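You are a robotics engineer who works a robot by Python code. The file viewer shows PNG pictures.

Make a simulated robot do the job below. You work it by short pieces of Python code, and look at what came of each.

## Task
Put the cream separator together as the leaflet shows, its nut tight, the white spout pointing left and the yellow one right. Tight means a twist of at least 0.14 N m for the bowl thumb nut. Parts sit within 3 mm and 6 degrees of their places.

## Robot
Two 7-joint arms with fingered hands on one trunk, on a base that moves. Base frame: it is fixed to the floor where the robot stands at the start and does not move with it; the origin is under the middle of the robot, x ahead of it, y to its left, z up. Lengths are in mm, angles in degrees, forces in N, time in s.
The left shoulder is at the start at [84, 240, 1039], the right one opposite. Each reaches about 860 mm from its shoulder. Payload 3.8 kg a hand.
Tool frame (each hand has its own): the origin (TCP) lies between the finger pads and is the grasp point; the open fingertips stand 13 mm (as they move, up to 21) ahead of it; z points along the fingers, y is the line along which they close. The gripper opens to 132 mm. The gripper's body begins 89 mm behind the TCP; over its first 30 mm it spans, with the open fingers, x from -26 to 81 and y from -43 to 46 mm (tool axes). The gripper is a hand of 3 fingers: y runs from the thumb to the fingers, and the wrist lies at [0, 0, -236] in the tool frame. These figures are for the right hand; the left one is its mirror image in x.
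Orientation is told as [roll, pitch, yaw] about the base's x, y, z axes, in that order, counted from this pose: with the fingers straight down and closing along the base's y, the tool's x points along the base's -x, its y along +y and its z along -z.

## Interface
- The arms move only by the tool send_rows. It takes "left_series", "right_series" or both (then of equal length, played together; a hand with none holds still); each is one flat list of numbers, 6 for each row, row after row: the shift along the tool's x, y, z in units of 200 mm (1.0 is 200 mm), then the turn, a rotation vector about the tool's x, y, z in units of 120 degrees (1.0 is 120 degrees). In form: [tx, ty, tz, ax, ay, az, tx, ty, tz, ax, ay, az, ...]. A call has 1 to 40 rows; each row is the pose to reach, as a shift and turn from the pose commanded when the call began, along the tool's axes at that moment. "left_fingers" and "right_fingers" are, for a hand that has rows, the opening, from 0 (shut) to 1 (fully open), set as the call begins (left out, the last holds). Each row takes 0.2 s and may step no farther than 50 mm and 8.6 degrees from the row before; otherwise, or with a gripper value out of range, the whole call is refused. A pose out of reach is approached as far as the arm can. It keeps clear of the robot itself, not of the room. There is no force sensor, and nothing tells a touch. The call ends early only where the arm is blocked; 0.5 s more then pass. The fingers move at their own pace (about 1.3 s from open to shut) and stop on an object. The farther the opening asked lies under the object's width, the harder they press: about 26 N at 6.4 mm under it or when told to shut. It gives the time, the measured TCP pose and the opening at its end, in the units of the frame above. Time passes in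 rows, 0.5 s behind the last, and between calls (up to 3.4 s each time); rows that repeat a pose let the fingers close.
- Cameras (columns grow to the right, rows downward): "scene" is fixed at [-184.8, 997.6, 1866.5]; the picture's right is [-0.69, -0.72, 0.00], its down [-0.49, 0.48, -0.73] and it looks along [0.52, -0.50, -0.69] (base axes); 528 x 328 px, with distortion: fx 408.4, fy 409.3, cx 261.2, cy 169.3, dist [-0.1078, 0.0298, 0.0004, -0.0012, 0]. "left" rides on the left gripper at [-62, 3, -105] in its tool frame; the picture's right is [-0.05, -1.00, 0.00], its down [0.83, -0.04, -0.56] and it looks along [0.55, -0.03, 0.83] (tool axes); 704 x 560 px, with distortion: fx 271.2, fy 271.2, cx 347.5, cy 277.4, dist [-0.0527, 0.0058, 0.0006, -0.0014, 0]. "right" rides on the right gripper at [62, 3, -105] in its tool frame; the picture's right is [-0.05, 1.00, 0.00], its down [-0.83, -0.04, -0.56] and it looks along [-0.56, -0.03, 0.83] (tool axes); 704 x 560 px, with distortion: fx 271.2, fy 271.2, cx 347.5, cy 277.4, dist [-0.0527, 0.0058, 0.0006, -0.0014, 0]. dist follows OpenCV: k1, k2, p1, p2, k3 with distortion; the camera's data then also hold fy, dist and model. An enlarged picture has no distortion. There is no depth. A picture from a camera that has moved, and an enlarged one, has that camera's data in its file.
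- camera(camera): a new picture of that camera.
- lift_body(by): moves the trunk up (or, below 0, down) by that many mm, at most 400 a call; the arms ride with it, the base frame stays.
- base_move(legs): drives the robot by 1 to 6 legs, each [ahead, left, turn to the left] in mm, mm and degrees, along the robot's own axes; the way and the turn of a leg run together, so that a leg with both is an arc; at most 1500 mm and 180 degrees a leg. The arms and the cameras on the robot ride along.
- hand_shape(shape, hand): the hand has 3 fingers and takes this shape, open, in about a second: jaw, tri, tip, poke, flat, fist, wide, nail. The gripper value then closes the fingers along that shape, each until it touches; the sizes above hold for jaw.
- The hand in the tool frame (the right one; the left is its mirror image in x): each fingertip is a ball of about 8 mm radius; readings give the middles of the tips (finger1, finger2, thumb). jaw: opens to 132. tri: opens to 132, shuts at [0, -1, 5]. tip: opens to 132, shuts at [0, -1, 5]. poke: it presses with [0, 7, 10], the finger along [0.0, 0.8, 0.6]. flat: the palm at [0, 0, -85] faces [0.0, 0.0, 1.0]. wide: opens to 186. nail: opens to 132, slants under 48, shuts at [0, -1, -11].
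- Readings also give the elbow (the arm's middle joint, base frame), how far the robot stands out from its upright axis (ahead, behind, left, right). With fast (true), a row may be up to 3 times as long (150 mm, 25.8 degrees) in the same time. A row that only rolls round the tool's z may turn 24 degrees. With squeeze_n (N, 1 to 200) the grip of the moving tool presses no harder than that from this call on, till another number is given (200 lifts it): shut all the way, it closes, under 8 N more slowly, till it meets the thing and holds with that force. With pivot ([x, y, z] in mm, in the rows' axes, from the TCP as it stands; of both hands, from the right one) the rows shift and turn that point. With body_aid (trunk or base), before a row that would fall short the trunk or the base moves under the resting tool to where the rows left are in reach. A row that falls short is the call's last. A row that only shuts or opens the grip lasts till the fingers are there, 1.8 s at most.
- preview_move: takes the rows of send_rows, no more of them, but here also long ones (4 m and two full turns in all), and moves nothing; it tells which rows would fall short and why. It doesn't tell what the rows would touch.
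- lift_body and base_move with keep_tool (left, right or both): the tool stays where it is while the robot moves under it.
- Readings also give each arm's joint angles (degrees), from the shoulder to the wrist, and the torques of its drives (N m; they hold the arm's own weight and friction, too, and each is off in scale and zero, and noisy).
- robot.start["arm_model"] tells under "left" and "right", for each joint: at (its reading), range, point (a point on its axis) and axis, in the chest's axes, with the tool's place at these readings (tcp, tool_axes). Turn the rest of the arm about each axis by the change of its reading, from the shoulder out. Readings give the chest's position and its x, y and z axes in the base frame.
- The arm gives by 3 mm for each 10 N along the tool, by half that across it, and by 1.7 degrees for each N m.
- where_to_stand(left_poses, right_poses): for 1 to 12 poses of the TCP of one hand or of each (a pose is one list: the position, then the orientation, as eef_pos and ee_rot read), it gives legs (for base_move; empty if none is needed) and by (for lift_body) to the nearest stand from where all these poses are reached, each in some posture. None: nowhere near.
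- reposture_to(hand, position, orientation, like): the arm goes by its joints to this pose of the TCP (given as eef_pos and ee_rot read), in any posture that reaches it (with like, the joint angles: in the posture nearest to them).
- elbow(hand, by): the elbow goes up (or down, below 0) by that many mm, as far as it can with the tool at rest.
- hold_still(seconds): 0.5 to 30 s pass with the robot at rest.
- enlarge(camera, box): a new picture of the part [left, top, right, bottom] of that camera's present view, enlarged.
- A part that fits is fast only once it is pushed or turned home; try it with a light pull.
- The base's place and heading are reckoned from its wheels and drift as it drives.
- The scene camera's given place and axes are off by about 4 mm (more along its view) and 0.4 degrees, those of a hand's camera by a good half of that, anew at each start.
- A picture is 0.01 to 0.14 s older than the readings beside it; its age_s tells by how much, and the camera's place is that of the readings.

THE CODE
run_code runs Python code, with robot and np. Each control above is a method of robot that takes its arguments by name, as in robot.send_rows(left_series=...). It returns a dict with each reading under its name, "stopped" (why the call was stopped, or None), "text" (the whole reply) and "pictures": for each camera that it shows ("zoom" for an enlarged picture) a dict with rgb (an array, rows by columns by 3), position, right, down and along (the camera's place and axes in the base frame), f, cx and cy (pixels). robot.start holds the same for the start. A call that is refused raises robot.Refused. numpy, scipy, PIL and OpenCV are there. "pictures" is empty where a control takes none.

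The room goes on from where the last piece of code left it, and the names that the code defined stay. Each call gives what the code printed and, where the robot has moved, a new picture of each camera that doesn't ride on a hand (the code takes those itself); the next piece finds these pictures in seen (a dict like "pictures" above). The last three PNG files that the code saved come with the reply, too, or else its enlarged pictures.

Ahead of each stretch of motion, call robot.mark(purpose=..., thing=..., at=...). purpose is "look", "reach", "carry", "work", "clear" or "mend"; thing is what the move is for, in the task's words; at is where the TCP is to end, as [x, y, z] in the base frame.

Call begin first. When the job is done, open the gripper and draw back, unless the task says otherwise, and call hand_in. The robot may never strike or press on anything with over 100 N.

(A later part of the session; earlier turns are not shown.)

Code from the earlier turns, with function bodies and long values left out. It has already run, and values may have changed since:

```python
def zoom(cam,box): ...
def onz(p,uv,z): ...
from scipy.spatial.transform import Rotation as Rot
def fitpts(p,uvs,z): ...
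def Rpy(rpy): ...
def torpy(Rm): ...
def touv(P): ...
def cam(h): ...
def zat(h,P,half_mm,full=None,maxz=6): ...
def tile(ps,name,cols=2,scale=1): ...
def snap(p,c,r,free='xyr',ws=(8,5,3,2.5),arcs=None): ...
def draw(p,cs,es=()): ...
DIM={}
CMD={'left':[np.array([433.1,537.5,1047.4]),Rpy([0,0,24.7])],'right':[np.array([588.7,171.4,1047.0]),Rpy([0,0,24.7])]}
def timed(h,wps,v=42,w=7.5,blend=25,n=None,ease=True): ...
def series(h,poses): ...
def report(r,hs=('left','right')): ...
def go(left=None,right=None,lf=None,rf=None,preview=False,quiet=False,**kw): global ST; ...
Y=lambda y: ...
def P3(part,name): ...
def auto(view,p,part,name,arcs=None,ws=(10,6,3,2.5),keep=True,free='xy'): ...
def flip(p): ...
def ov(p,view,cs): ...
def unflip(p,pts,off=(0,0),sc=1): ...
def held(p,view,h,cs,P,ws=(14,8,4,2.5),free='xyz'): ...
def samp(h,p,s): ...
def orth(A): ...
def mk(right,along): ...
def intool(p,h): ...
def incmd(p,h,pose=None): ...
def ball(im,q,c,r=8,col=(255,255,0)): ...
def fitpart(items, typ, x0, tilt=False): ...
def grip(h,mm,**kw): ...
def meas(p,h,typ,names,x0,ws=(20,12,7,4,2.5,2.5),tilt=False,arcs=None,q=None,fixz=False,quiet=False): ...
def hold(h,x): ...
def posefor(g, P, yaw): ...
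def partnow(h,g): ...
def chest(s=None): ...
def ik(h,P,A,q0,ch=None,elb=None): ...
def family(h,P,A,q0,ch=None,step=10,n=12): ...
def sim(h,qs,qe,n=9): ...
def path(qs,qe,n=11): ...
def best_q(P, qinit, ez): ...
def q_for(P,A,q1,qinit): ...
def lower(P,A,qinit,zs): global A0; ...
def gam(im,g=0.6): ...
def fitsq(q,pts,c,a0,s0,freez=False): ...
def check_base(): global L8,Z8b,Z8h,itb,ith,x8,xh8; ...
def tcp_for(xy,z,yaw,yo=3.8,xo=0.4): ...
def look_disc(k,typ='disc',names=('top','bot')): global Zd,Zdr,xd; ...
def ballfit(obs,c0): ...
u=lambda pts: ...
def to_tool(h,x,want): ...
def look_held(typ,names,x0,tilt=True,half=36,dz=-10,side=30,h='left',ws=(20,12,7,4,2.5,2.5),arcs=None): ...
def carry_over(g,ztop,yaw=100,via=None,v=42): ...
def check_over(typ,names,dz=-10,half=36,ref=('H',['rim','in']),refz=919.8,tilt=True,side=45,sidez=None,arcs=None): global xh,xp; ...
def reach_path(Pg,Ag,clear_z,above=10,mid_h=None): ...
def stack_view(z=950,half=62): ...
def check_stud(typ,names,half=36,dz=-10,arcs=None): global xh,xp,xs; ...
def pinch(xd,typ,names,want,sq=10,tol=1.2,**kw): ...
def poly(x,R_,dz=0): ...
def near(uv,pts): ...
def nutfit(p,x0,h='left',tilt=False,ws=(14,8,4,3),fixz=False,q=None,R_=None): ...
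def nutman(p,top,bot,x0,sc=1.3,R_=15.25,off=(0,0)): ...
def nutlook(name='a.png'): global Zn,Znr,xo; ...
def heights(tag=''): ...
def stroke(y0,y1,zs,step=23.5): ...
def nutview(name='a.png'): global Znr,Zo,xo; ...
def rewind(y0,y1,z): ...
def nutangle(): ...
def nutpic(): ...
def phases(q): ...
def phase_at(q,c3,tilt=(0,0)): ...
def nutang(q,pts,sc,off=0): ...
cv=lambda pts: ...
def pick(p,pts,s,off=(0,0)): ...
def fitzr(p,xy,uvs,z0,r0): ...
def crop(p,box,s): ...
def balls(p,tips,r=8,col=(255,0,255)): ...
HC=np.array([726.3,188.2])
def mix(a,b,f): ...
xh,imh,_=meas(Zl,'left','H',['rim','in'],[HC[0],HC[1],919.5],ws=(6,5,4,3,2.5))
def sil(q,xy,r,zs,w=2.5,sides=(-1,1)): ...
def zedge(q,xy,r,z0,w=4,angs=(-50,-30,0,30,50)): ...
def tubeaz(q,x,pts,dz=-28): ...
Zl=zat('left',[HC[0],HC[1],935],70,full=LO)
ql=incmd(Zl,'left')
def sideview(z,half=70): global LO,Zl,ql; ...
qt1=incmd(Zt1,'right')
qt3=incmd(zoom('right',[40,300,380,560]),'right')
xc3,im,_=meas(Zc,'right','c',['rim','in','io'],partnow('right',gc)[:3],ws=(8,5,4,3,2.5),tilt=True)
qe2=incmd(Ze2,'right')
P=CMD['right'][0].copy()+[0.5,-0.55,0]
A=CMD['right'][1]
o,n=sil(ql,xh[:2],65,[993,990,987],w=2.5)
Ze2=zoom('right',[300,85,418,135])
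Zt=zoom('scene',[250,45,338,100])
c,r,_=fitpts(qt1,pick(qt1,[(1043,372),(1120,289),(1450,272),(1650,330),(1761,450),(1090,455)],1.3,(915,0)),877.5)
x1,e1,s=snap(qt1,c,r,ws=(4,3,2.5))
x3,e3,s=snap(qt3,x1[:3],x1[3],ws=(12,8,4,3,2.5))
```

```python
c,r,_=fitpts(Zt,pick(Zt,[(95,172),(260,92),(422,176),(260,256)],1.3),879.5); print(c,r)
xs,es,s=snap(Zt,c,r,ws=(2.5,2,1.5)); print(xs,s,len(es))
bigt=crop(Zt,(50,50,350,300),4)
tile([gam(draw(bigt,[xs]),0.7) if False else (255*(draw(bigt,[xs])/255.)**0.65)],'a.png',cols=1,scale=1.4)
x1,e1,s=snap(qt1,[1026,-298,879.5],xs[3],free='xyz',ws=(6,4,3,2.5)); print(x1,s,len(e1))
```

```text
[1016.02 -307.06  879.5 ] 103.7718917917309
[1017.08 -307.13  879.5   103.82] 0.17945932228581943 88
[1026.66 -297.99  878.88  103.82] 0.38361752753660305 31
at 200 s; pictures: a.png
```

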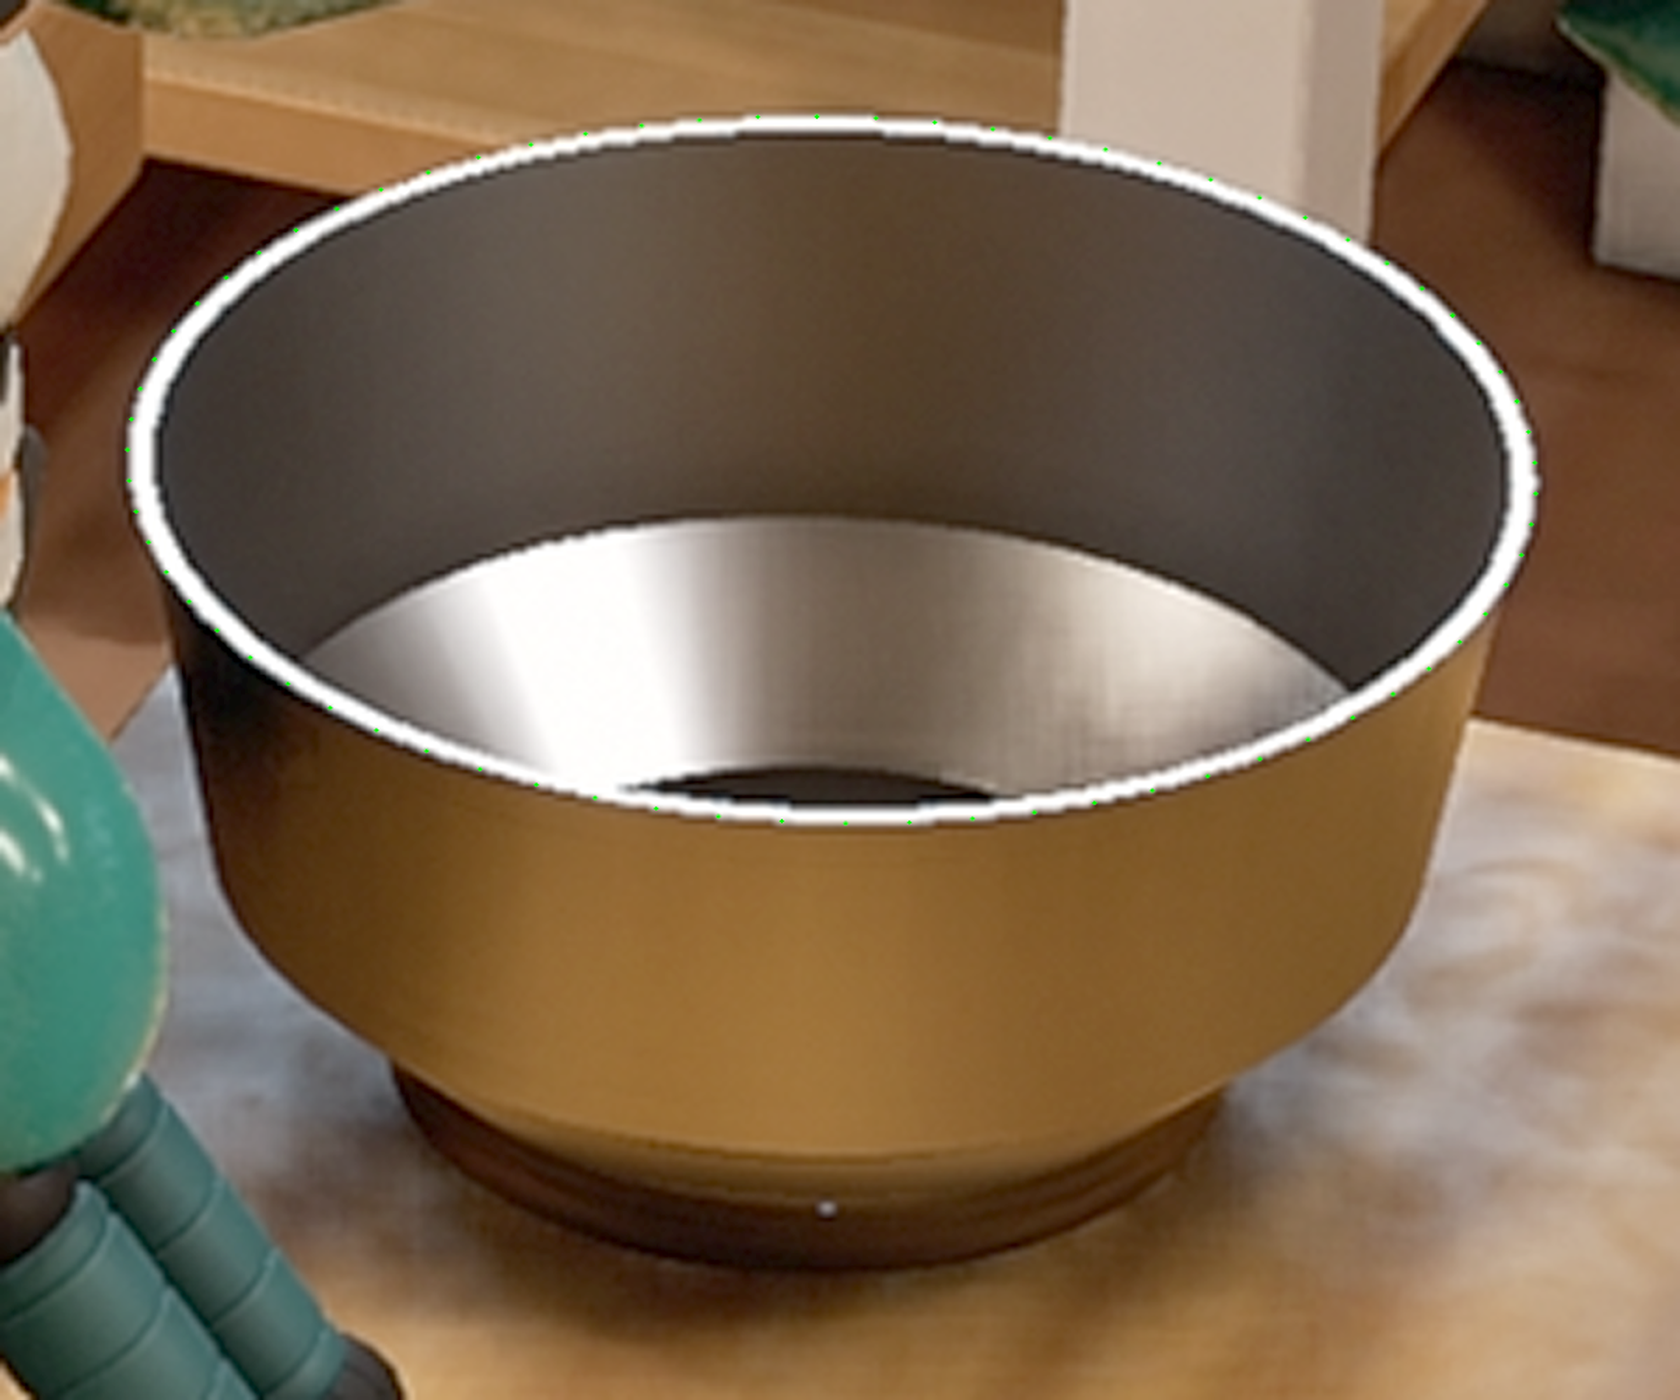

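```python
pk=lambda pts:pick(bigt,pts,1.4)
print('inner knee',fitzr(bigt,xs[:2],pk([(305,652),(460,570),(640,523),(800,514),(1000,530),(1200,595),(1345,688)]),820,90))
print('floor',fitzr(bigt,xs[:2],pk([(625,789),(720,769),(820,764),(920,773),(995,792)]),795,55))
print('outer knee',fitzr(bigt,xs[:2],pk([(222,880),(300,1000),(500,1110),(820,1160),(1130,1125),(1330,1020),(1415,915)]),820,94))
print('foot',fitzr(bigt,xs[:2],pk([(400,1110),(480,1195),(640,1253),(820,1272),(1000,1250),(1150,1190),(1215,1120)]),780,65))
TC=np.array([1026.5,-298.0]); ZT=879.0
def rimpose(C,ztop,az,tilt,depth=22,fingers_out=True,r_mid=102.3,slope=0.16):
    # TCP on the wall's mid-plane, depth below the rim, at azimuth az; the hand leans outward by tilt
    e=np.array([np.cos(np.radians(az)),np.sin(np.radians(az)),0]); t=np.cross([0,0,1.],e)
    A=Y(az-90) if fingers_out else Y(az+90)
    A=Rot.from_rotvec(t*np.radians(tilt)).as_matrix()@A
    return np.r_[C,ztop-depth]+e*(r_mid-slope*depth),A
P_,A_=rimpose(TC,ZT,180,18); print(P_,A_)
def pv(h,wps,start=None,**k):
    rows=timed(h,wps,v=k.get('v',75),w=k.get('w',14),ease=False); return rows
for az,az2,fo in ((190,215,True),(200,250,True),(180,240,True),(190,215,False),(200,250,False)):
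    g1=rimpose(TC,ZT,az,18,fingers_out=fo); g2=rimpose(HC,1120.5,az2,18,fingers_out=fo)
    P0=CMD['right'][0]
    wps=[(P0+[0,0,50],CMD['right'][1]),(g1[0]+[0,0,70],g1[1]),g1,(g1[0]+[0,0,80],g1[1]),(np.r_[mix(g1[0][:2],g2[0][:2],0.55),g2[0][2]+25],g2[1]),(g2[0]+[0,0,25],g2[1]),g2]
    rows=pv('right',wps); print(az,az2,fo,np.round(torpy(g1[1])),np.round(torpy(g2[1])))
    r=go(right=rows,preview=True)
```

```text
inner knee (array([819.2,  90.2]), np.float64(0.4))
floor (array([796.5,  54. ]), np.float64(0.47))
outer knee (array([815.8,  91.1]), np.float64(0.55))
foot (array([780.7,  65.8]), np.float64(0.66))
[ 927.72 -298.    857.  ] [[-0.   -0.95  0.31]
 [-1.    0.   -0.  ]
 [-0.   -0.31 -0.95]]
190 215 True [-18.   0. 100.] [-18.   0. 125.]
18 rows: every row is in reach
right fingertips at the last pose, as now bent (base frame): [[604.0, 89.0, 1073.0], [590.0, 108.0, 1073.0], [697.0, 169.0, 1114.0]]
200 250 True [-18.   0. 110.] [-18.  -0. 160.]
18 rows: right hand would fall short: row 12, 13, 14, 15 (row 12: joint 1, 7 at its end (1 is at the shoulder); short by 69.0 mm and 11.0 degrees; another posture of the arm reaches the last pose; with body_aid the robot looks for a place from which the rows are in reach)
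right fingertips at the last pose, as now bent (base frame): [[683.0, 37.0, 1073.0], [661.0, 45.0, 1073.0], [714.0, 156.0, 1114.0]]
180 240 True [-18.   0.  90.] [-18.   0. 150.]
17 rows: every row is in reach
right fingertips at the last pose, as now bent (base frame): [[658.0, 47.0, 1073.0], [636.0, 58.0, 1073.0], [708.0, 158.0, 1114.0]]
190 215 False [ 18.   0. -80.] [ 18.   0. -55.]
22 rows: right hand would fall short: row 5, 6, 7, 8, 9, 10, 11, 12, 13, 14, 15, 16, 17, 18 (row 5: joint 6, 7 at its end (1 is at the shoulder); short by 29.0 mm and 8.0 degrees; another posture of the arm reaches the last pose; with body_aid the robot looks for a place from which the rows are in reach)
right fingertips at the last pose, as now bent (base frame): [[689.0, 177.0, 1112.0], [703.0, 158.0, 1113.0], [595.0, 98.0, 1074.0]]
200 250 False [ 18.   0. -70.] [ 18.   0. -20.]
22 rows: right hand would fall short: row 5, 6, 7, 8, 9, 10, 11, 12, 13, 14, 15, 16 (row 5: joint 6, 7 at its end (1 is at the shoulder); short by 28.0 mm and 8.0 degrees; another posture of the arm reaches the last pose; with body_aid the robot looks for a place from which the rows are in reach)
right fingertips at the last pose, as now bent (base frame): [[702.0, 158.0, 1112.0], [725.0, 151.0, 1113.0], [671.0, 39.0, 1074.0]]
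at 200 s; pictures: scene
```

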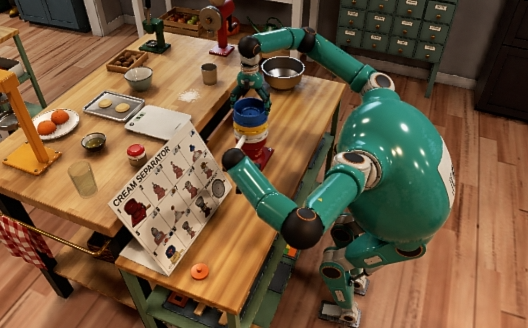

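```python
P=CMD['right'][0].copy(); A=CMD['right'][1].copy()
rel=[(P+[0.0,0,3],A),(P+[0.0,0,5.5],A)]
sv=[CMD['right'][0].copy(),CMD['right'][1].copy()]
CMD['right']=[rel[-1][0],A]
AZ=190
g1=rimpose(TC,ZT,AZ,18); e=np.array([np.cos(np.radians(AZ)),np.sin(np.radians(AZ)),0]); up=np.array([0,0,1.])+0.177*e
pre=(g1[0]+up*62,g1[1])
wps=[(np.r_[P[:2],1072],A),(np.r_[mix(P[:2],pre[0][:2],0.35),1068],Rot.from_matrix(np.array([A,pre[1]])).mean([0.65,0.35]).as_matrix()),(pre[0]+up*40,pre[1]),pre]
rowsR=rel+timed('right',wps,blend=22,v=46); CMD['right']=sv
FC=np.array([450,662.])
hov=(np.r_[FC,848],Y(135))
wl=[(np.r_[mix(CMD['left'][0][:2],FC,0.85),885],Rpy([0,5,134.5])),hov]
rowsL=timed('left',wl,blend=25,n=len(rowsR)-4)
for i,(p,a) in enumerate(rowsR): print(np.round(p).tolist(),np.round(torpy(a)).tolist(),'d',round(np.linalg.norm(p[:2]-HC)),np.round(rowsL[min(i,len(rowsL)-1)][0]).tolist())
svl=[CMD['left'][0].copy(),CMD['left'][1].copy()]; CMD['left']=[hov[0],hov[1]]
more=pv('left',[(np.r_[FC,810],Y(135)),(np.r_[FC,870],Y(135)),(np.r_[mix(FC,HC,0.7),1075],Y(125)),(np.r_[HC,1075],Y(120)),(np.r_[HC,1028],Y(120))]); CMD['left']=svl
L_=rowsL+[rowsL[-1]]*(len(rowsR)-len(rowsL))
r=go(left=L_+more,right=rowsR,preview=True)
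```

```text
[728.0, 188.0, 1023.0] [0.0, 0.0, 122.0] d 2 [562.0, 382.0, 938.0]
[728.0, 188.0, 1026.0] [0.0, 0.0, 122.0] d 2 [554.0, 402.0, 933.0]
[728.0, 188.0, 1043.0] [0.0, 0.0, 122.0] d 2 [544.0, 426.0, 928.0]
[733.0, 173.0, 1071.0] [-0.0, 0.0, 121.0] d 16 [534.0, 451.0, 922.0]
[749.0, 132.0, 1071.0] [-2.0, 0.0, 120.0] d 61 [524.0, 475.0, 917.0]
[764.0, 91.0, 1070.0] [-3.0, 1.0, 118.0] d 105 [515.0, 500.0, 911.0]
[780.0, 49.0, 1069.0] [-5.0, 1.0, 116.0] d 149 [505.0, 525.0, 906.0]
[795.0, 8.0, 1066.0] [-6.0, 1.0, 114.0] d 193 [495.0, 549.0, 901.0]
[810.0, -32.0, 1054.0] [-8.0, 1.0, 112.0] d 235 [485.0, 574.0, 895.0]
[824.0, -72.0, 1041.0] [-9.0, 1.0, 111.0] d 278 [475.0, 598.0, 889.0]
[838.0, -111.0, 1027.0] [-11.0, 1.0, 109.0] d 320 [466.0, 622.0, 880.0]
[852.0, -151.0, 1014.0] [-12.0, 1.0, 107.0] d 362 [458.0, 642.0, 865.0]
[866.0, -191.0, 1001.0] [-13.0, 1.0, 106.0] d 404 [453.0, 655.0, 854.0]
[880.0, -231.0, 988.0] [-15.0, 0.0, 104.0] d 446 [450.0, 662.0, 848.0]
[894.0, -270.0, 975.0] [-16.0, 0.0, 102.0] d 488 [450.0, 662.0, 848.0]
[909.0, -309.0, 960.0] [-18.0, 0.0, 100.0] d 530 [450.0, 662.0, 848.0]
[916.0, -318.0, 934.0] [-18.0, 0.0, 100.0] d 540 [450.0, 662.0, 848.0]
[918.0, -317.0, 919.0] [-18.0, 0.0, 100.0] d 541 [450.0, 662.0, 848.0]
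28 rows: every row is in reach
left fingertips at the last pose, as now bent (base frame): [[696.0, 185.0, 1022.0], [708.0, 164.0, 1023.0], [751.0, 203.0, 1024.0]]
right fingertips at the last pose, as now bent (base frame): [[862.0, -339.0, 894.0], [857.0, -315.0, 894.0], [980.0, -306.0, 934.0]]
at 200 s; pictures: scene
```

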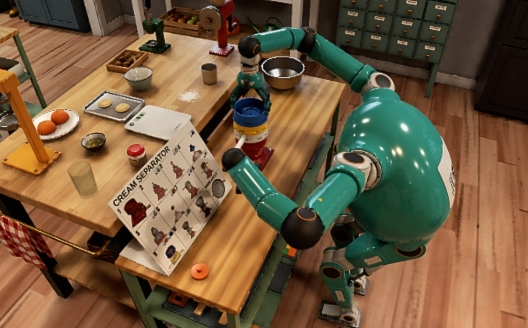

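```python
robot.mark(purpose='clear',thing='float chamber',at=[float(P[0]),float(P[1]),1072.0])
robot.mark(purpose='reach',thing='float',at=[450.0,662.0,810.0])
L_=[tuple(CMD['left'])]*(len(rowsR)-len(rowsL))+rowsL
go(left=L_,right=rowsR,rf=132,lf=34)
L20=cam('left'); Zf=zat('left',[FC[0],FC[1],795],42,full=L20)
R16=cam('right')
Ssc=cam('scene'); Zs=zat('scene',[HC[0]-9,HC[1]-7,975],110,full=Ssc)
tile([Zf,R16,Zs],'a.png',cols=2,scale=1.3)
```

```text
left pos [450.3 663.8 847. ] rot [0.3, 0.2, 134.9] meas-cmd [ 0.3  1.8 -1. ] [-0.35, 0.07, -0.1] w 32.8 tips [[-12.5, 25.4, 5.0], [11.6, 25.6, 4.8], [-0.3, -26.3, 4.5]] 
   q [105.9, 109.9, -86.4, 93.4, -74.5, 79.5, 26.5] tq [6.73, 4.11, 7.02, 0.62, -0.14, 0.12, -0.09] elbow [178.5, 547.8, 1132.2]
right pos [ 918.2 -317.6  921.1] rot [-17.8, 0.2, 100.2] meas-cmd [-0.21 -0.54  2.1 ] [-0.23, 0.16, 0.2] w 131.6 tips [[12.3, 73.2, 4.7], [-11.1, 74.7, 5.6], [-0.2, -75.0, 4.3]] 
   q [114.7, 120.3, -85.1, 103.1, 98.7, -72.9, -155.9] tq [5.03, 2.44, 6.82, -1.06, -0.2, 0.28, 0.11] elbow [579.3, -469.1, 1140.8]
t 203.6 stopped None chest [308.6, 6.8, 1046.6]
at 204 s; pictures: scene, a.png
```

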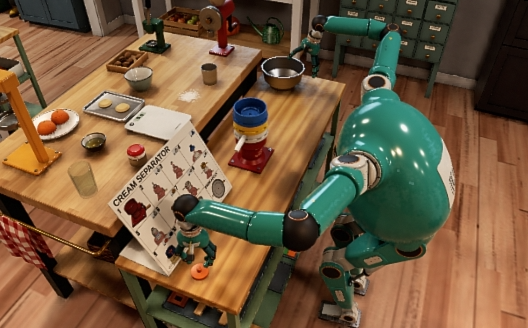

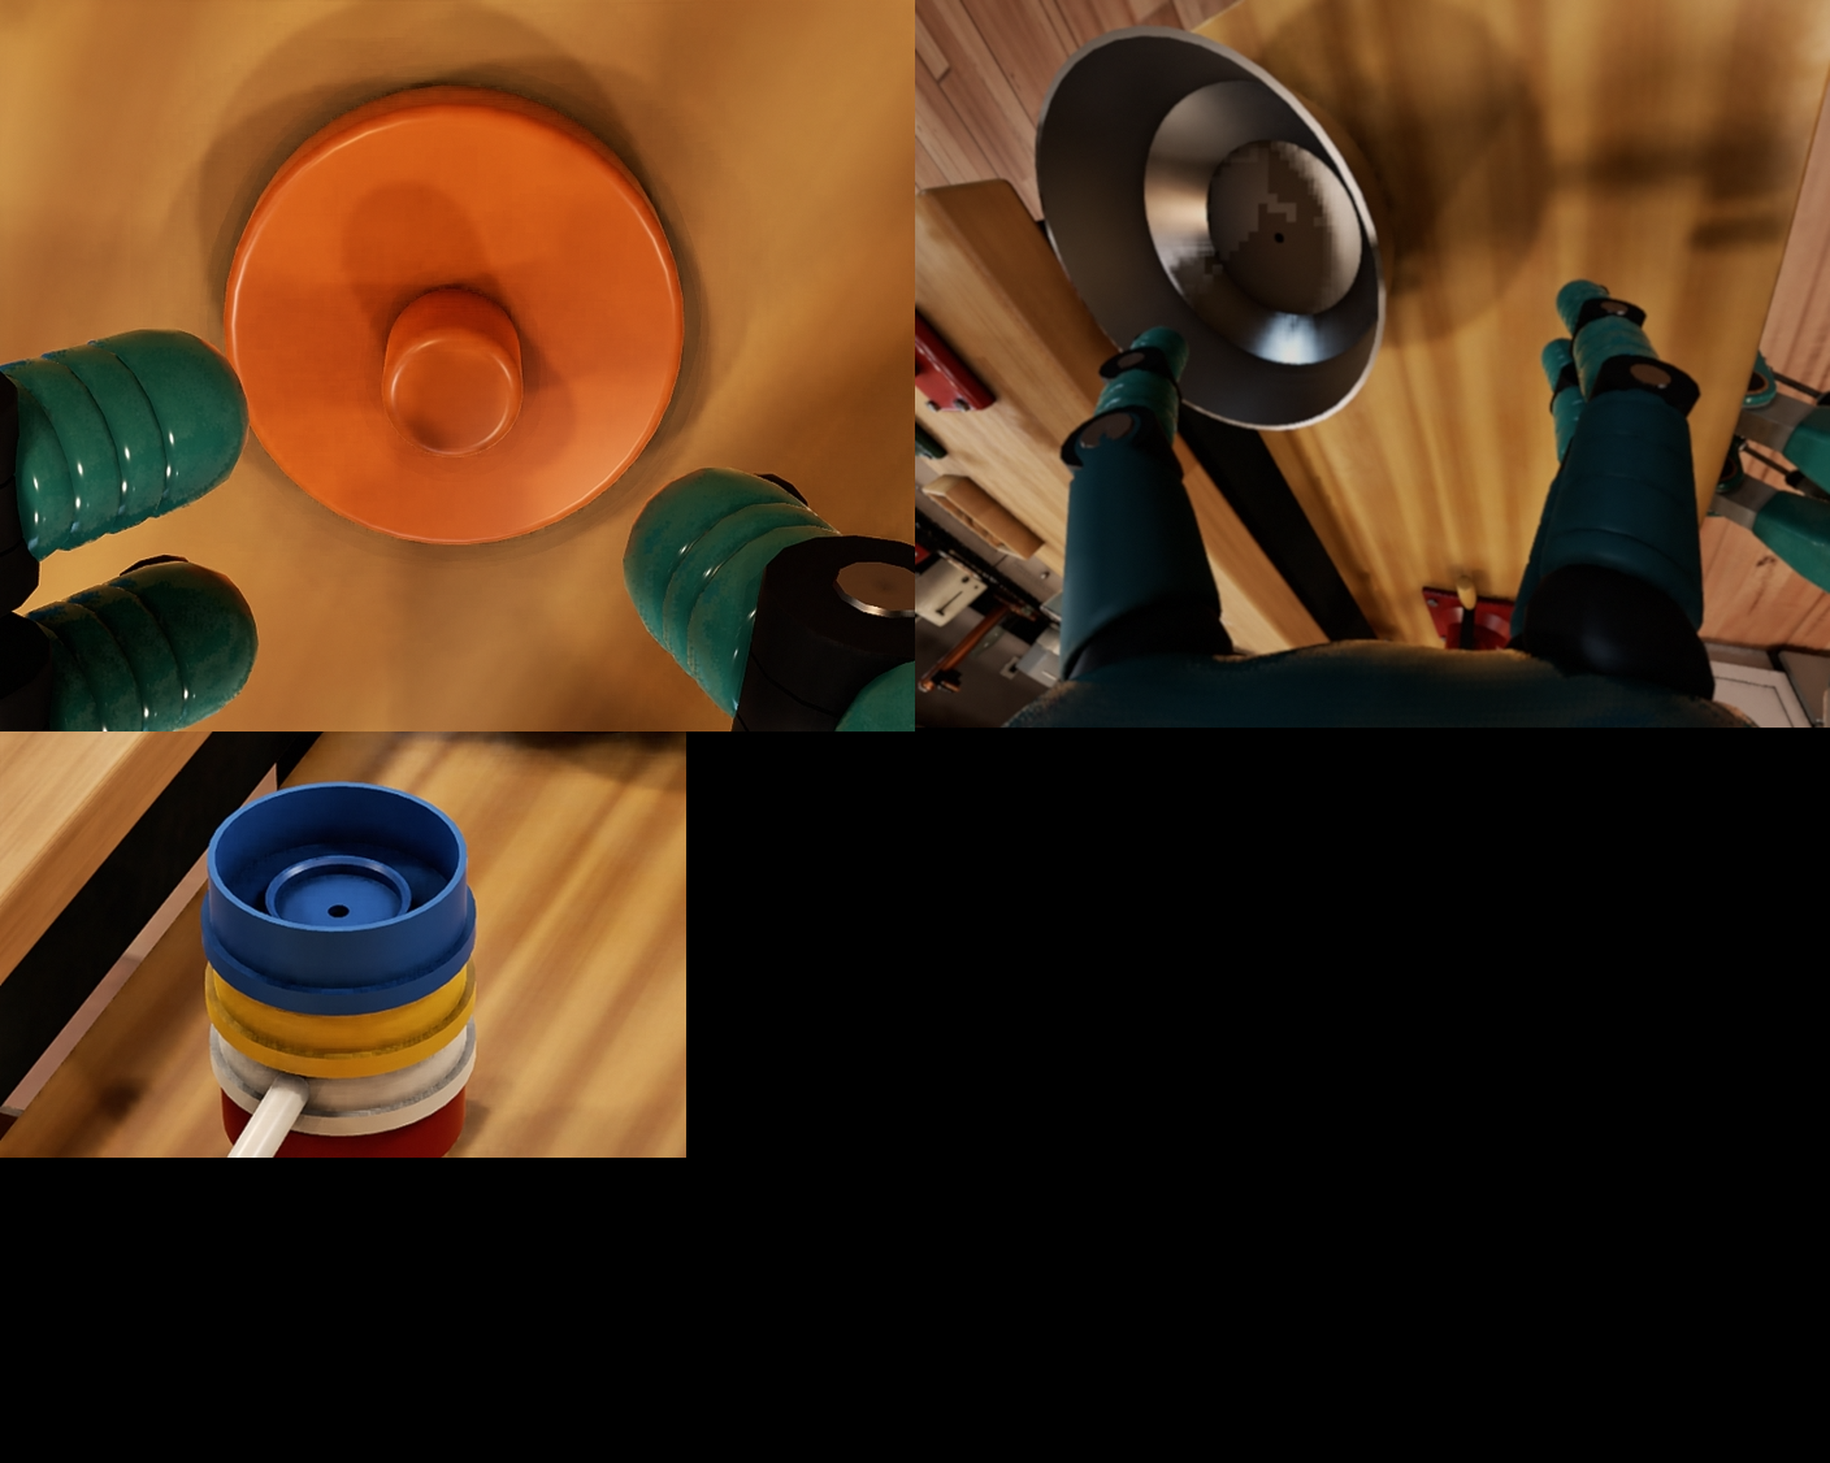

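```python
q=incmd(Zf,'left')
Zsf=zat('scene',[FC[0]-6,FC[1]-5,795],40,full=Ssc); bf=crop(Zsf,(184,84,344,244),5)
print('bottom edge',fitpts(q,pick(q,[(262,195),(330,118),(455,85),(570,120),(640,190)],1.3),779.6))
for z in (788,790,792): print('top edge far',z,fitpts(q,pick(q,[(226,330),(262,452),(350,522),(455,545),(560,515),(650,435),(684,320)],1.3),z))
for z in (804,806,808): print('knob top',z,fitpts(q,pick(q,[(382,392),(400,435),(452,457),(505,435),(523,388)],1.3),z))
for z in (790,792,794): print('knob base',z,fitpts(q,pick(q,[(390,330),(415,298),(455,286),(495,298),(519,335)],1.3),z))
tile([bf],'a.png',cols=1,scale=1.3)
```

```text
bottom edge (array([451.07, 662.13, 779.6 ]), np.float64(27.811941825106086), np.float64(0.13536477045510908))
top edge far 788 (array([451.93, 661.48, 788.  ]), np.float64(28.479565243251567), np.float64(0.3173904865709776))
top edge far 790 (array([451.36, 662.01, 790.  ]), np.float64(28.139889503392695), np.float64(0.31360497062562054))
top edge far 792 (array([450.79, 662.54, 792.  ]), np.float64(27.800213763553266), np.float64(0.3098194546802698))
knob top 804 (array([451.75, 661.85, 804.  ]), np.float64(8.111810136755997), np.float64(0.008045868232466788))
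knob top 806 (array([451.12, 662.44, 806.  ]), np.float64(8.004855394480057), np.float64(0.007939782938530579))
knob top 808 (array([450.49, 663.02, 808.  ]), np.float64(7.897900652301285), np.float64(0.007833697644589674))
knob base 790 (array([452.21, 661.61, 790.  ]), np.float64(8.268764640164758), np.float64(0.055751247977089115))
knob base 792 (array([451.63, 662.15, 792.  ]), np.float64(8.168952636813797), np.float64(0.055078276379193804))
knob base 794 (array([451.05, 662.69, 794.  ]), np.float64(8.069140633405446), np.float64(0.05440530478101871))
at 204 s; pictures: a.png
```

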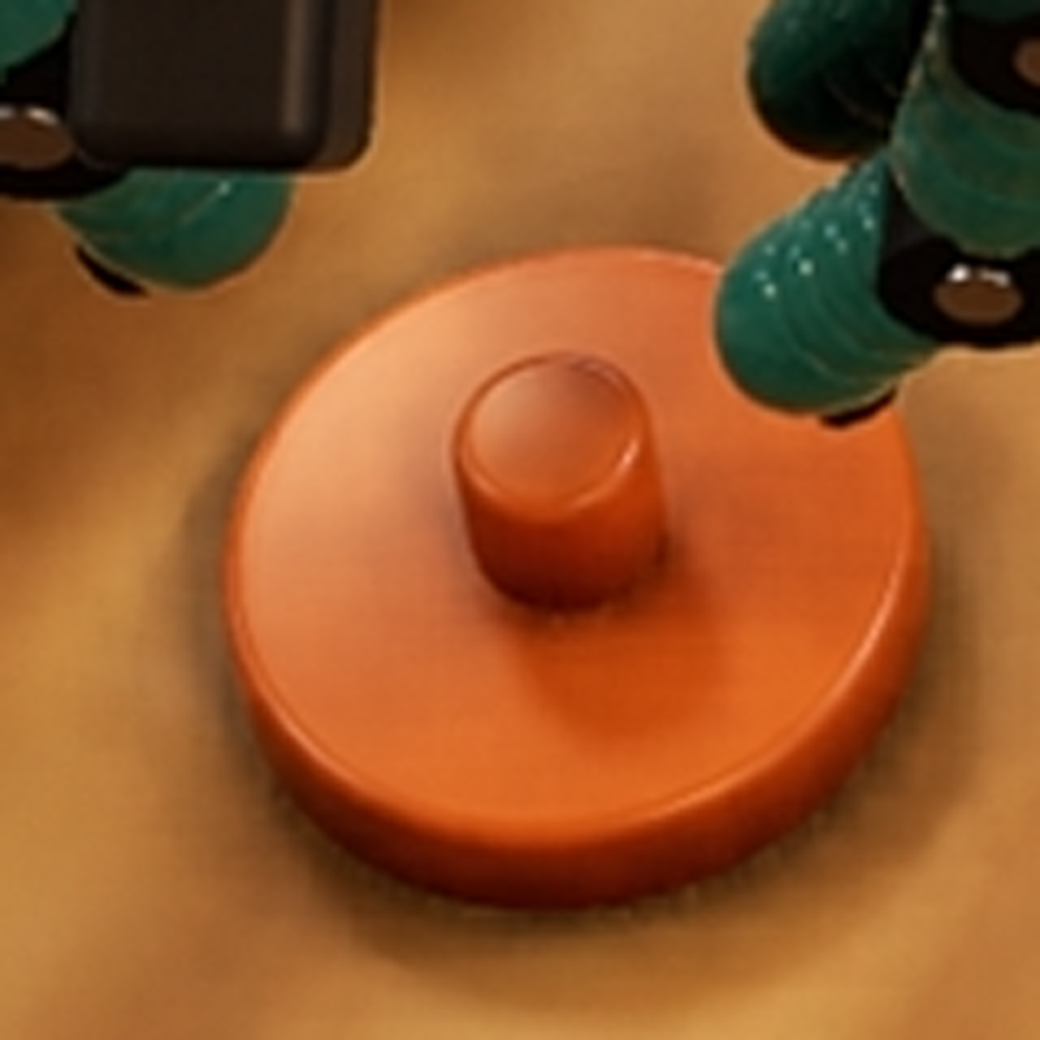

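```python
DIM.update({'f.top':np.array([789.4,28.0]),'f.bot':np.array([779.0,27.8]),'f.knob':np.array([805.0,8.0]),'f.kb':np.array([790.8,8.1])})
azc=135
arcs={'top':[((azc+80)%360,(azc+280)%360)],'bot':[((azc-55)%360,(azc+55)%360)],'knob':[((azc+85)%360,(azc+275)%360)],'kb':[((azc-60)%360,(azc+60)%360)]}
xf,im,_=meas(Zf,'left','f',['top','bot','knob'],[451.1,662.3,790.4],ws=(4,4,3,2.5),arcs=arcs)
Pg,Ag=tcp_for(xf[:2],809.3,135,yo=3.0,xo=0.2)
robot.mark(purpose='reach',thing='float',at=[float(v) for v in Pg])
go(left=[(np.r_[mix(CMD['left'][0][:2],Pg[:2],0.8),836],Ag),(np.r_[Pg[:2],820],Ag),(np.r_[Pg[:2],812],Ag),(Pg,Ag)])
L20=cam('left'); Zf=zat('left',[xf[0],xf[1],795],42,full=L20)
xf1,im1,_=meas(Zf,'left','f',['top','bot','knob'],xf,ws=(16,10,6,4,3,2.5),arcs=arcs)
tile([im,im1],'a.png',cols=2,scale=1.3)
```

```text
f ['top', 'bot', 'knob'] at [451.13, 662.46, 790.95] inliers 86 / 114 in tool [0.48, -1.12, 57.05]
left pos [452.3 665.8 808.2] rot [0.2, 0.2, 134.9] meas-cmd [-0.81  1.08 -1.1 ] [-0.28, 0.0, -0.1] w 32.8 tips [[-12.5, 25.4, 5.0], [11.6, 25.6, 4.8], [-0.3, -26.3, 4.5]] 
   q [101.8, 107.7, -88.4, 92.9, -74.9, 73.2, 26.5] tq [6.19, 4.81, 6.56, 0.56, -0.08, 0.05, -0.12] elbow [190.3, 549.7, 1123.1]
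t 204.8 stopped None chest [308.6, 6.8, 1046.5]
f ['top', 'bot', 'knob'] at [450.91, 662.83, 790.84] inliers 62 / 89 in tool [-0.22, 2.9, 18.46]
at 205 s; pictures: scene, a.png
```

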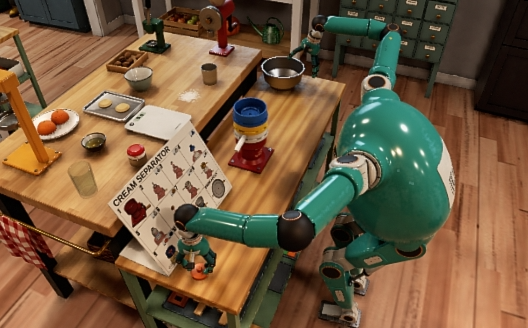

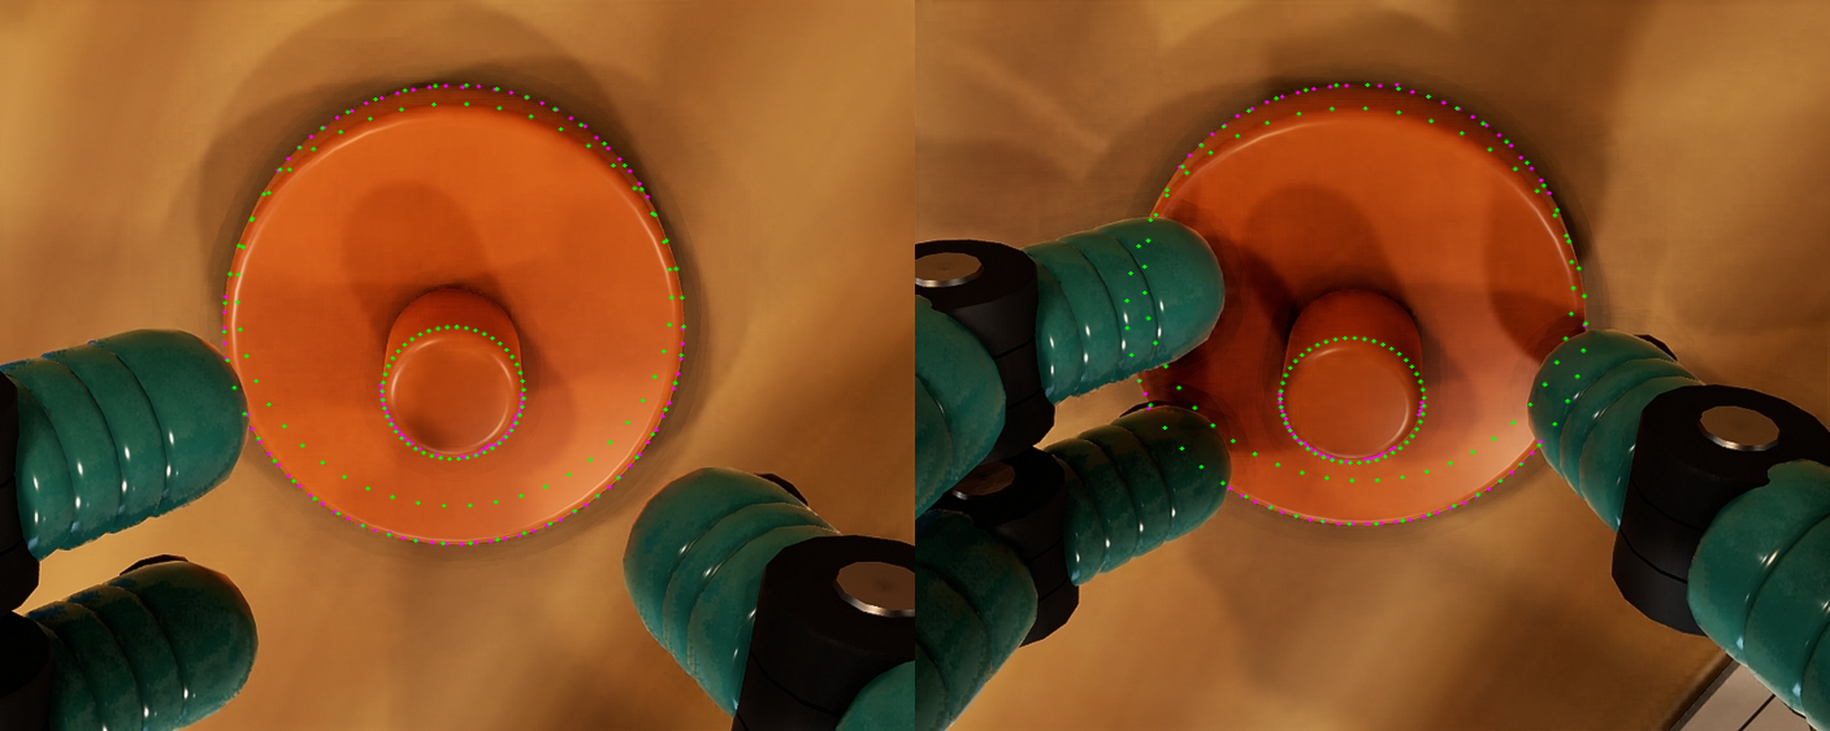

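```python
grip('left',0,squeeze_n=6)
L20=cam('left'); Zf=zat('left',[xf[0],xf[1],795],42,full=L20)
xf2,im1,_=meas(Zf,'left','f',['top','bot','knob'],xf1,ws=(10,6,4,3,2.5),arcs=arcs,tilt=True)
Ssc=cam('scene'); Zsf=zat('scene',[FC[0]-6,FC[1]-5,815],60,full=Ssc)
tile([im1,Zsf],'a.png',cols=2,scale=1.3)
```

```text
left pos [452.3 665.8 808.4] rot [0.2, 0.2, 134.9] meas-cmd [-0.81  1.08 -0.9 ] [-0.28, 0.0, -0.1] w 8.2 tips [[-12.1, 12.0, 5.3], [11.9, 11.7, 4.8], [0.5, -11.7, 3.7]] 
   q [101.9, 107.8, -88.4, 92.9, -74.9, 73.2, 26.5] tq [6.24, 4.84, 6.72, 0.16, -0.04, 0.02, -0.12] elbow [189.5, 549.3, 1123.4]
t 206.3 stopped None chest [308.6, 6.9, 1046.5]
f ['top', 'bot', 'knob'] at [450.79, 662.59, 790.81, -0.85, -1.67] inliers 65 / 89 in tool [-0.14, 3.15, 18.49]
at 206 s; pictures: scene, a.png
```

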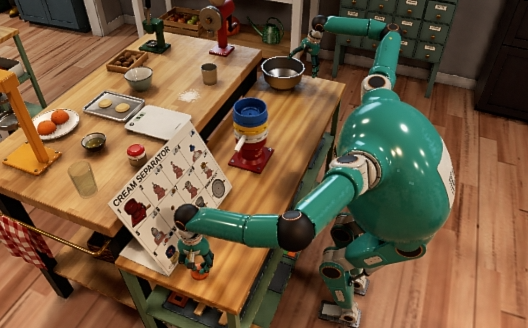

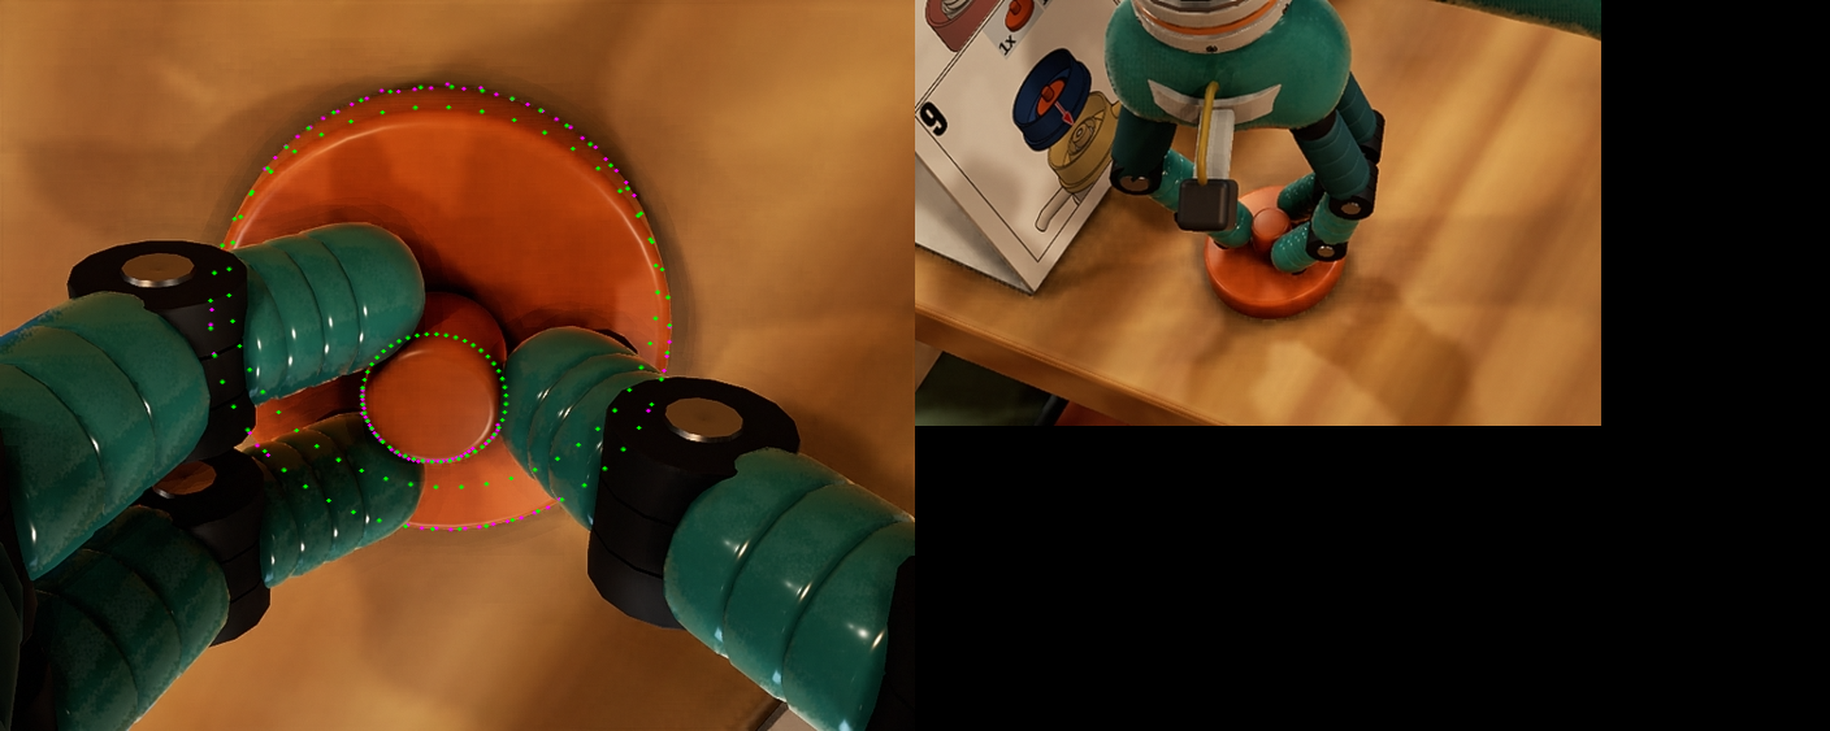

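```python
# finger shape while shut (kept for the tank grasp)
Lsh=incmd(L20,'left'); Ssh=Zsf; shpose=[CMD['left'][0].copy(),CMD['left'][1].copy()]
gf=hold('left',xf2[:3])
HL=np.array([727.6,189.2])
Pe,Ae=posefor(gf,[HL[0],HL[1],1004.6+6+11.0],130)
robot.mark(purpose='carry',thing='float',at=[float(Pe[0]),float(Pe[1]),1026.0])
wps=[(Pg+[0,0,45],Y(135)),(np.r_[mix(Pg[:2],Pe[:2],0.68),1072],Y(132)),(np.r_[Pe[:2],1076],Y(130)),(Pe,Ae)]
rows=timed('left',wps,blend=20,v=42); print(len(rows))
for P,A in rows: print(np.round(P).tolist(),np.round(touv(P)).tolist(),'d',round(np.linalg.norm(P[:2]-HC)),'bottom',round(P[2]-29.5))
r=go(left=rows,preview=True)
```

```text
19
[453.0, 665.0, 825.0] [684.0, 423.0, 825.0] d 549 bottom 796
[456.0, 659.0, 855.0] [685.0, 416.0, 855.0] d 543 bottom 826
[473.0, 631.0, 877.0] [689.0, 384.0, 877.0] d 510 bottom 848
[490.0, 602.0, 897.0] [692.0, 351.0, 897.0] d 476 bottom 867
[507.0, 573.0, 917.0] [696.0, 317.0, 917.0] d 442 bottom 887
[524.0, 543.0, 936.0] [700.0, 283.0, 936.0] d 409 bottom 907
[541.0, 514.0, 956.0] [704.0, 249.0, 956.0] d 375 bottom 927
[558.0, 485.0, 976.0] [707.0, 216.0, 976.0] d 341 bottom 947
[576.0, 455.0, 996.0] [711.0, 182.0, 996.0] d 307 bottom 966
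[593.0, 426.0, 1016.0] [715.0, 148.0, 1016.0] d 273 bottom 986
[610.0, 397.0, 1035.0] [718.0, 114.0, 1035.0] d 239 bottom 1006
[627.0, 367.0, 1055.0] [722.0, 81.0, 1055.0] d 205 bottom 1026
[645.0, 337.0, 1071.0] [726.0, 45.0, 1071.0] d 169 bottom 1042
[665.0, 303.0, 1073.0] [730.0, 6.0, 1073.0] d 130 bottom 1044
[685.0, 269.0, 1074.0] [735.0, -33.0, 1074.0] d 91 bottom 1044
[705.0, 235.0, 1075.0] [739.0, -72.0, 1075.0] d 52 bottom 1045
[724.0, 201.0, 1074.0] [743.0, -111.0, 1074.0] d 13 bottom 1045
[730.0, 191.0, 1053.0] [745.0, -122.0, 1053.0] d 5 bottom 1024
[730.0, 191.0, 1040.0] [745.0, -122.0, 1040.0] d 5 bottom 1011
19 rows: every row is in reach
left fingertips at the last pose, as now bent (base frame): [[713.0, 193.0, 1035.0], [728.0, 174.0, 1035.0], [739.0, 199.0, 1036.0]]
at 206 s; pictures: scene
```

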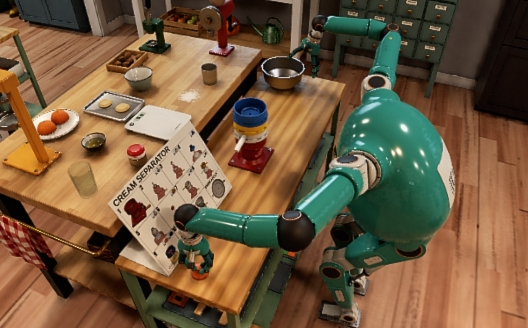

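```python
go(left=rows)
L21=cam('left'); Zf=zat('left',[HL[0],HL[1],1018],50,full=L21); Zc=zat('left',[HL[0],HL[1],1020],80,full=L21)
azc=130
arcs={'top':[((azc+80)%360,(azc+280)%360)],'bot':[((azc-55)%360,(azc+55)%360)],'knob':[((azc+85)%360,(azc+275)%360)],'kb':[((azc-60)%360,(azc+60)%360)]}
xf3,im1,_=meas(Zf,'left','f',['top','bot','knob'],partnow('left',gf)[:3],ws=(14,10,6,4,3,2.5),arcs=arcs,tilt=True)
xcl,im2,_=meas(Zc,'left','c',['rim','in','io'],[HL[0],HL[1],1028.2],ws=(10,6,4,3,2.5))
tile([im1,im2],'a.png',cols=2,scale=1.3)
```

```text
left pos [ 730.9  191.6 1039.6] rot [0.3, 0.1, 130.2] meas-cmd [ 0.79  0.48 -0.49] [-0.27, 0.17, 0.2] w 8.3 tips [[-12.1, 12.0, 5.3], [11.9, 11.7, 4.8], [0.5, -11.7, 3.7]] 
   q [144.0, 40.5, -80.9, 75.9, -63.8, 99.5, 84.4] tq [15.04, 3.74, 6.4, -0.06, -0.05, 0.01, -0.12] elbow [501.3, 377.0, 1215.5]
t 210.5 stopped None chest [309.0, 7.1, 1047.8]
f ['top', 'bot', 'knob'] at [727.72, 189.17, 1022.12, 0.15, -1.57] inliers 66 / 77 in tool [-0.04, 3.08, 17.96]
c ['rim', 'in', 'io'] at [725.19, 190.05, 1027.7] inliers 189 / 203 in tool [-2.34, 4.45, 12.39]
at 211 s; pictures: scene, a.png
```

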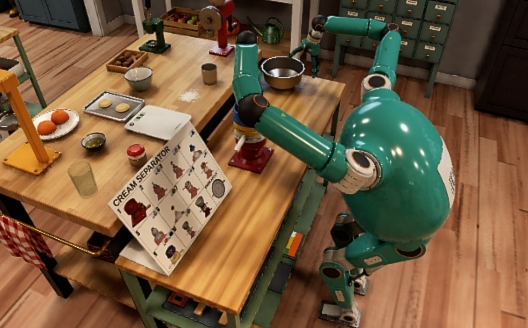

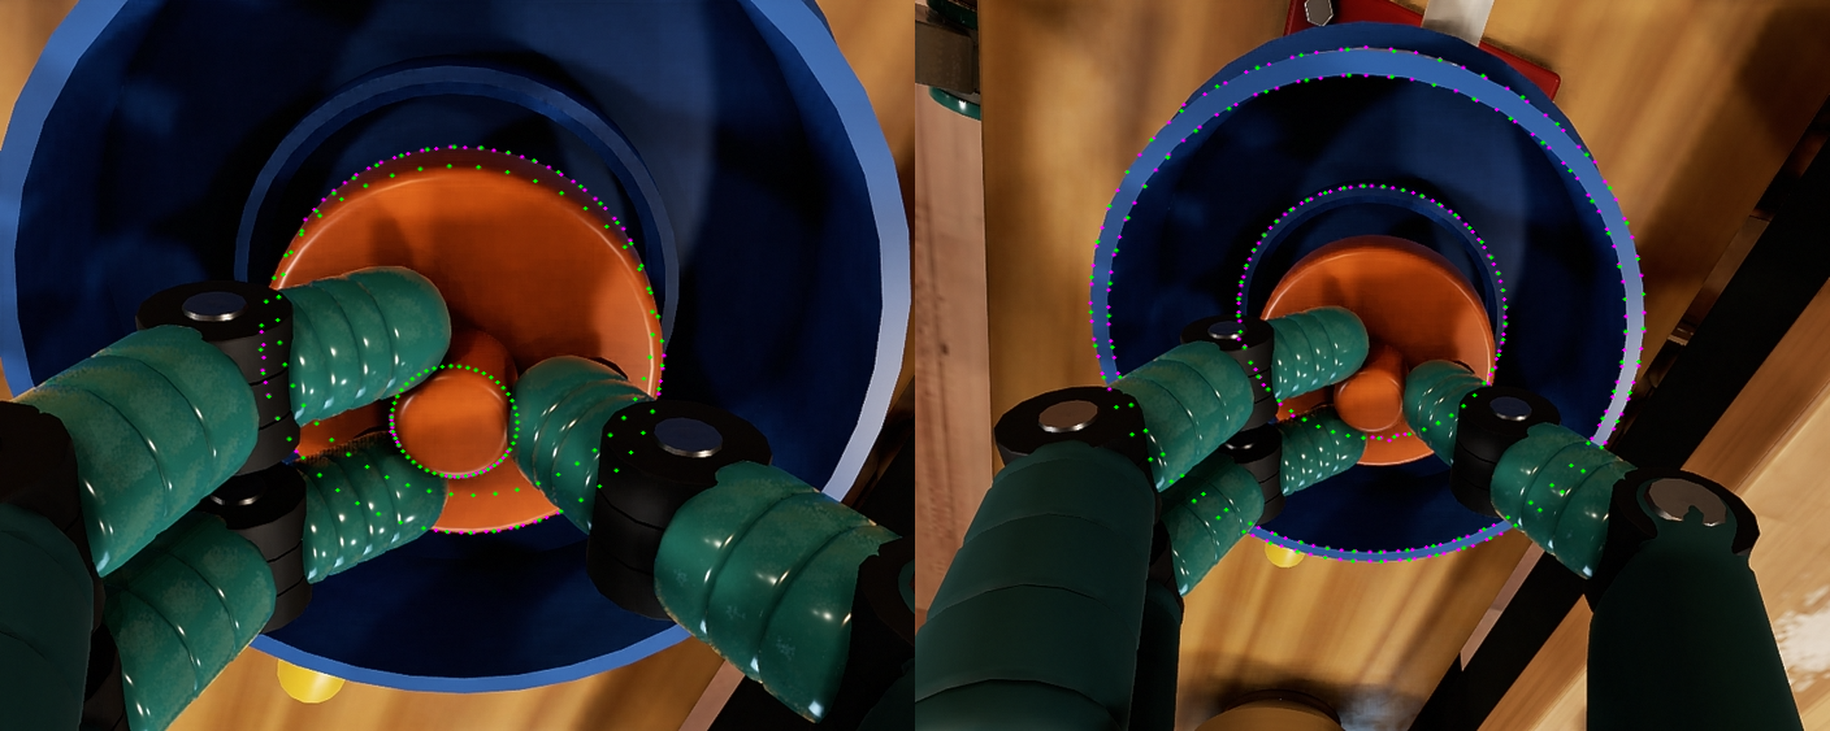

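```python
gf=hold('left',xf3[:3])
P=CMD['left'][0].copy(); A=CMD['left'][1]; d=np.r_[xcl[:2]-xf3[:2],0]
go(left=[(P+d*0.8+[0,0,-2],A),(P+d+[0,0,-5],A),(P+d+[0,0,-9],A),(P+d+[0,0,-12],A)])
L21=cam('left'); Zf=zat('left',[HL[0],HL[1],1008],50,full=L21); Zc=zat('left',[HL[0],HL[1],1020],80,full=L21)
xf4,im1,_=meas(Zf,'left','f',['top','bot','knob'],partnow('left',gf)[:3],ws=(10,6,4,3,2.5),arcs=arcs,tilt=True)
xcl2,im2,_=meas(Zc,'left','c',['rim','in','io'],xcl,ws=(10,6,4,3,2.5))
tile([im1,im2],'a.png',cols=2,scale=1.3)
```

```text
left pos [ 727.4  191.3 1028. ] rot [0.2, 0.1, 130.2] meas-cmd [-0.17 -0.7  -0.09] [-0.21, 0.09, 0.2] w 8.3 tips [[-12.1, 12.0, 5.3], [11.9, 11.7, 4.8], [0.5, -11.7, 3.7]] 
   q [143.0, 41.6, -81.0, 79.0, -64.3, 98.0, 85.7] tq [14.62, 3.49, 6.24, -0.35, -0.05, 0.01, -0.1] elbow [501.8, 383.8, 1210.9]
t 211.6 stopped None chest [308.8, 7.1, 1047.8]
f ['top', 'bot', 'knob'] at [725.14, 190.04, 1010.19, 0.01, -1.42] inliers 65 / 76 in tool [-0.06, 3.13, 17.89]
c ['rim', 'in', 'io'] at [726.9, 190.04, 1027.64] inliers 178 / 201 in tool [1.07, 1.78, 0.45]
at 212 s; pictures: scene, a.png
```

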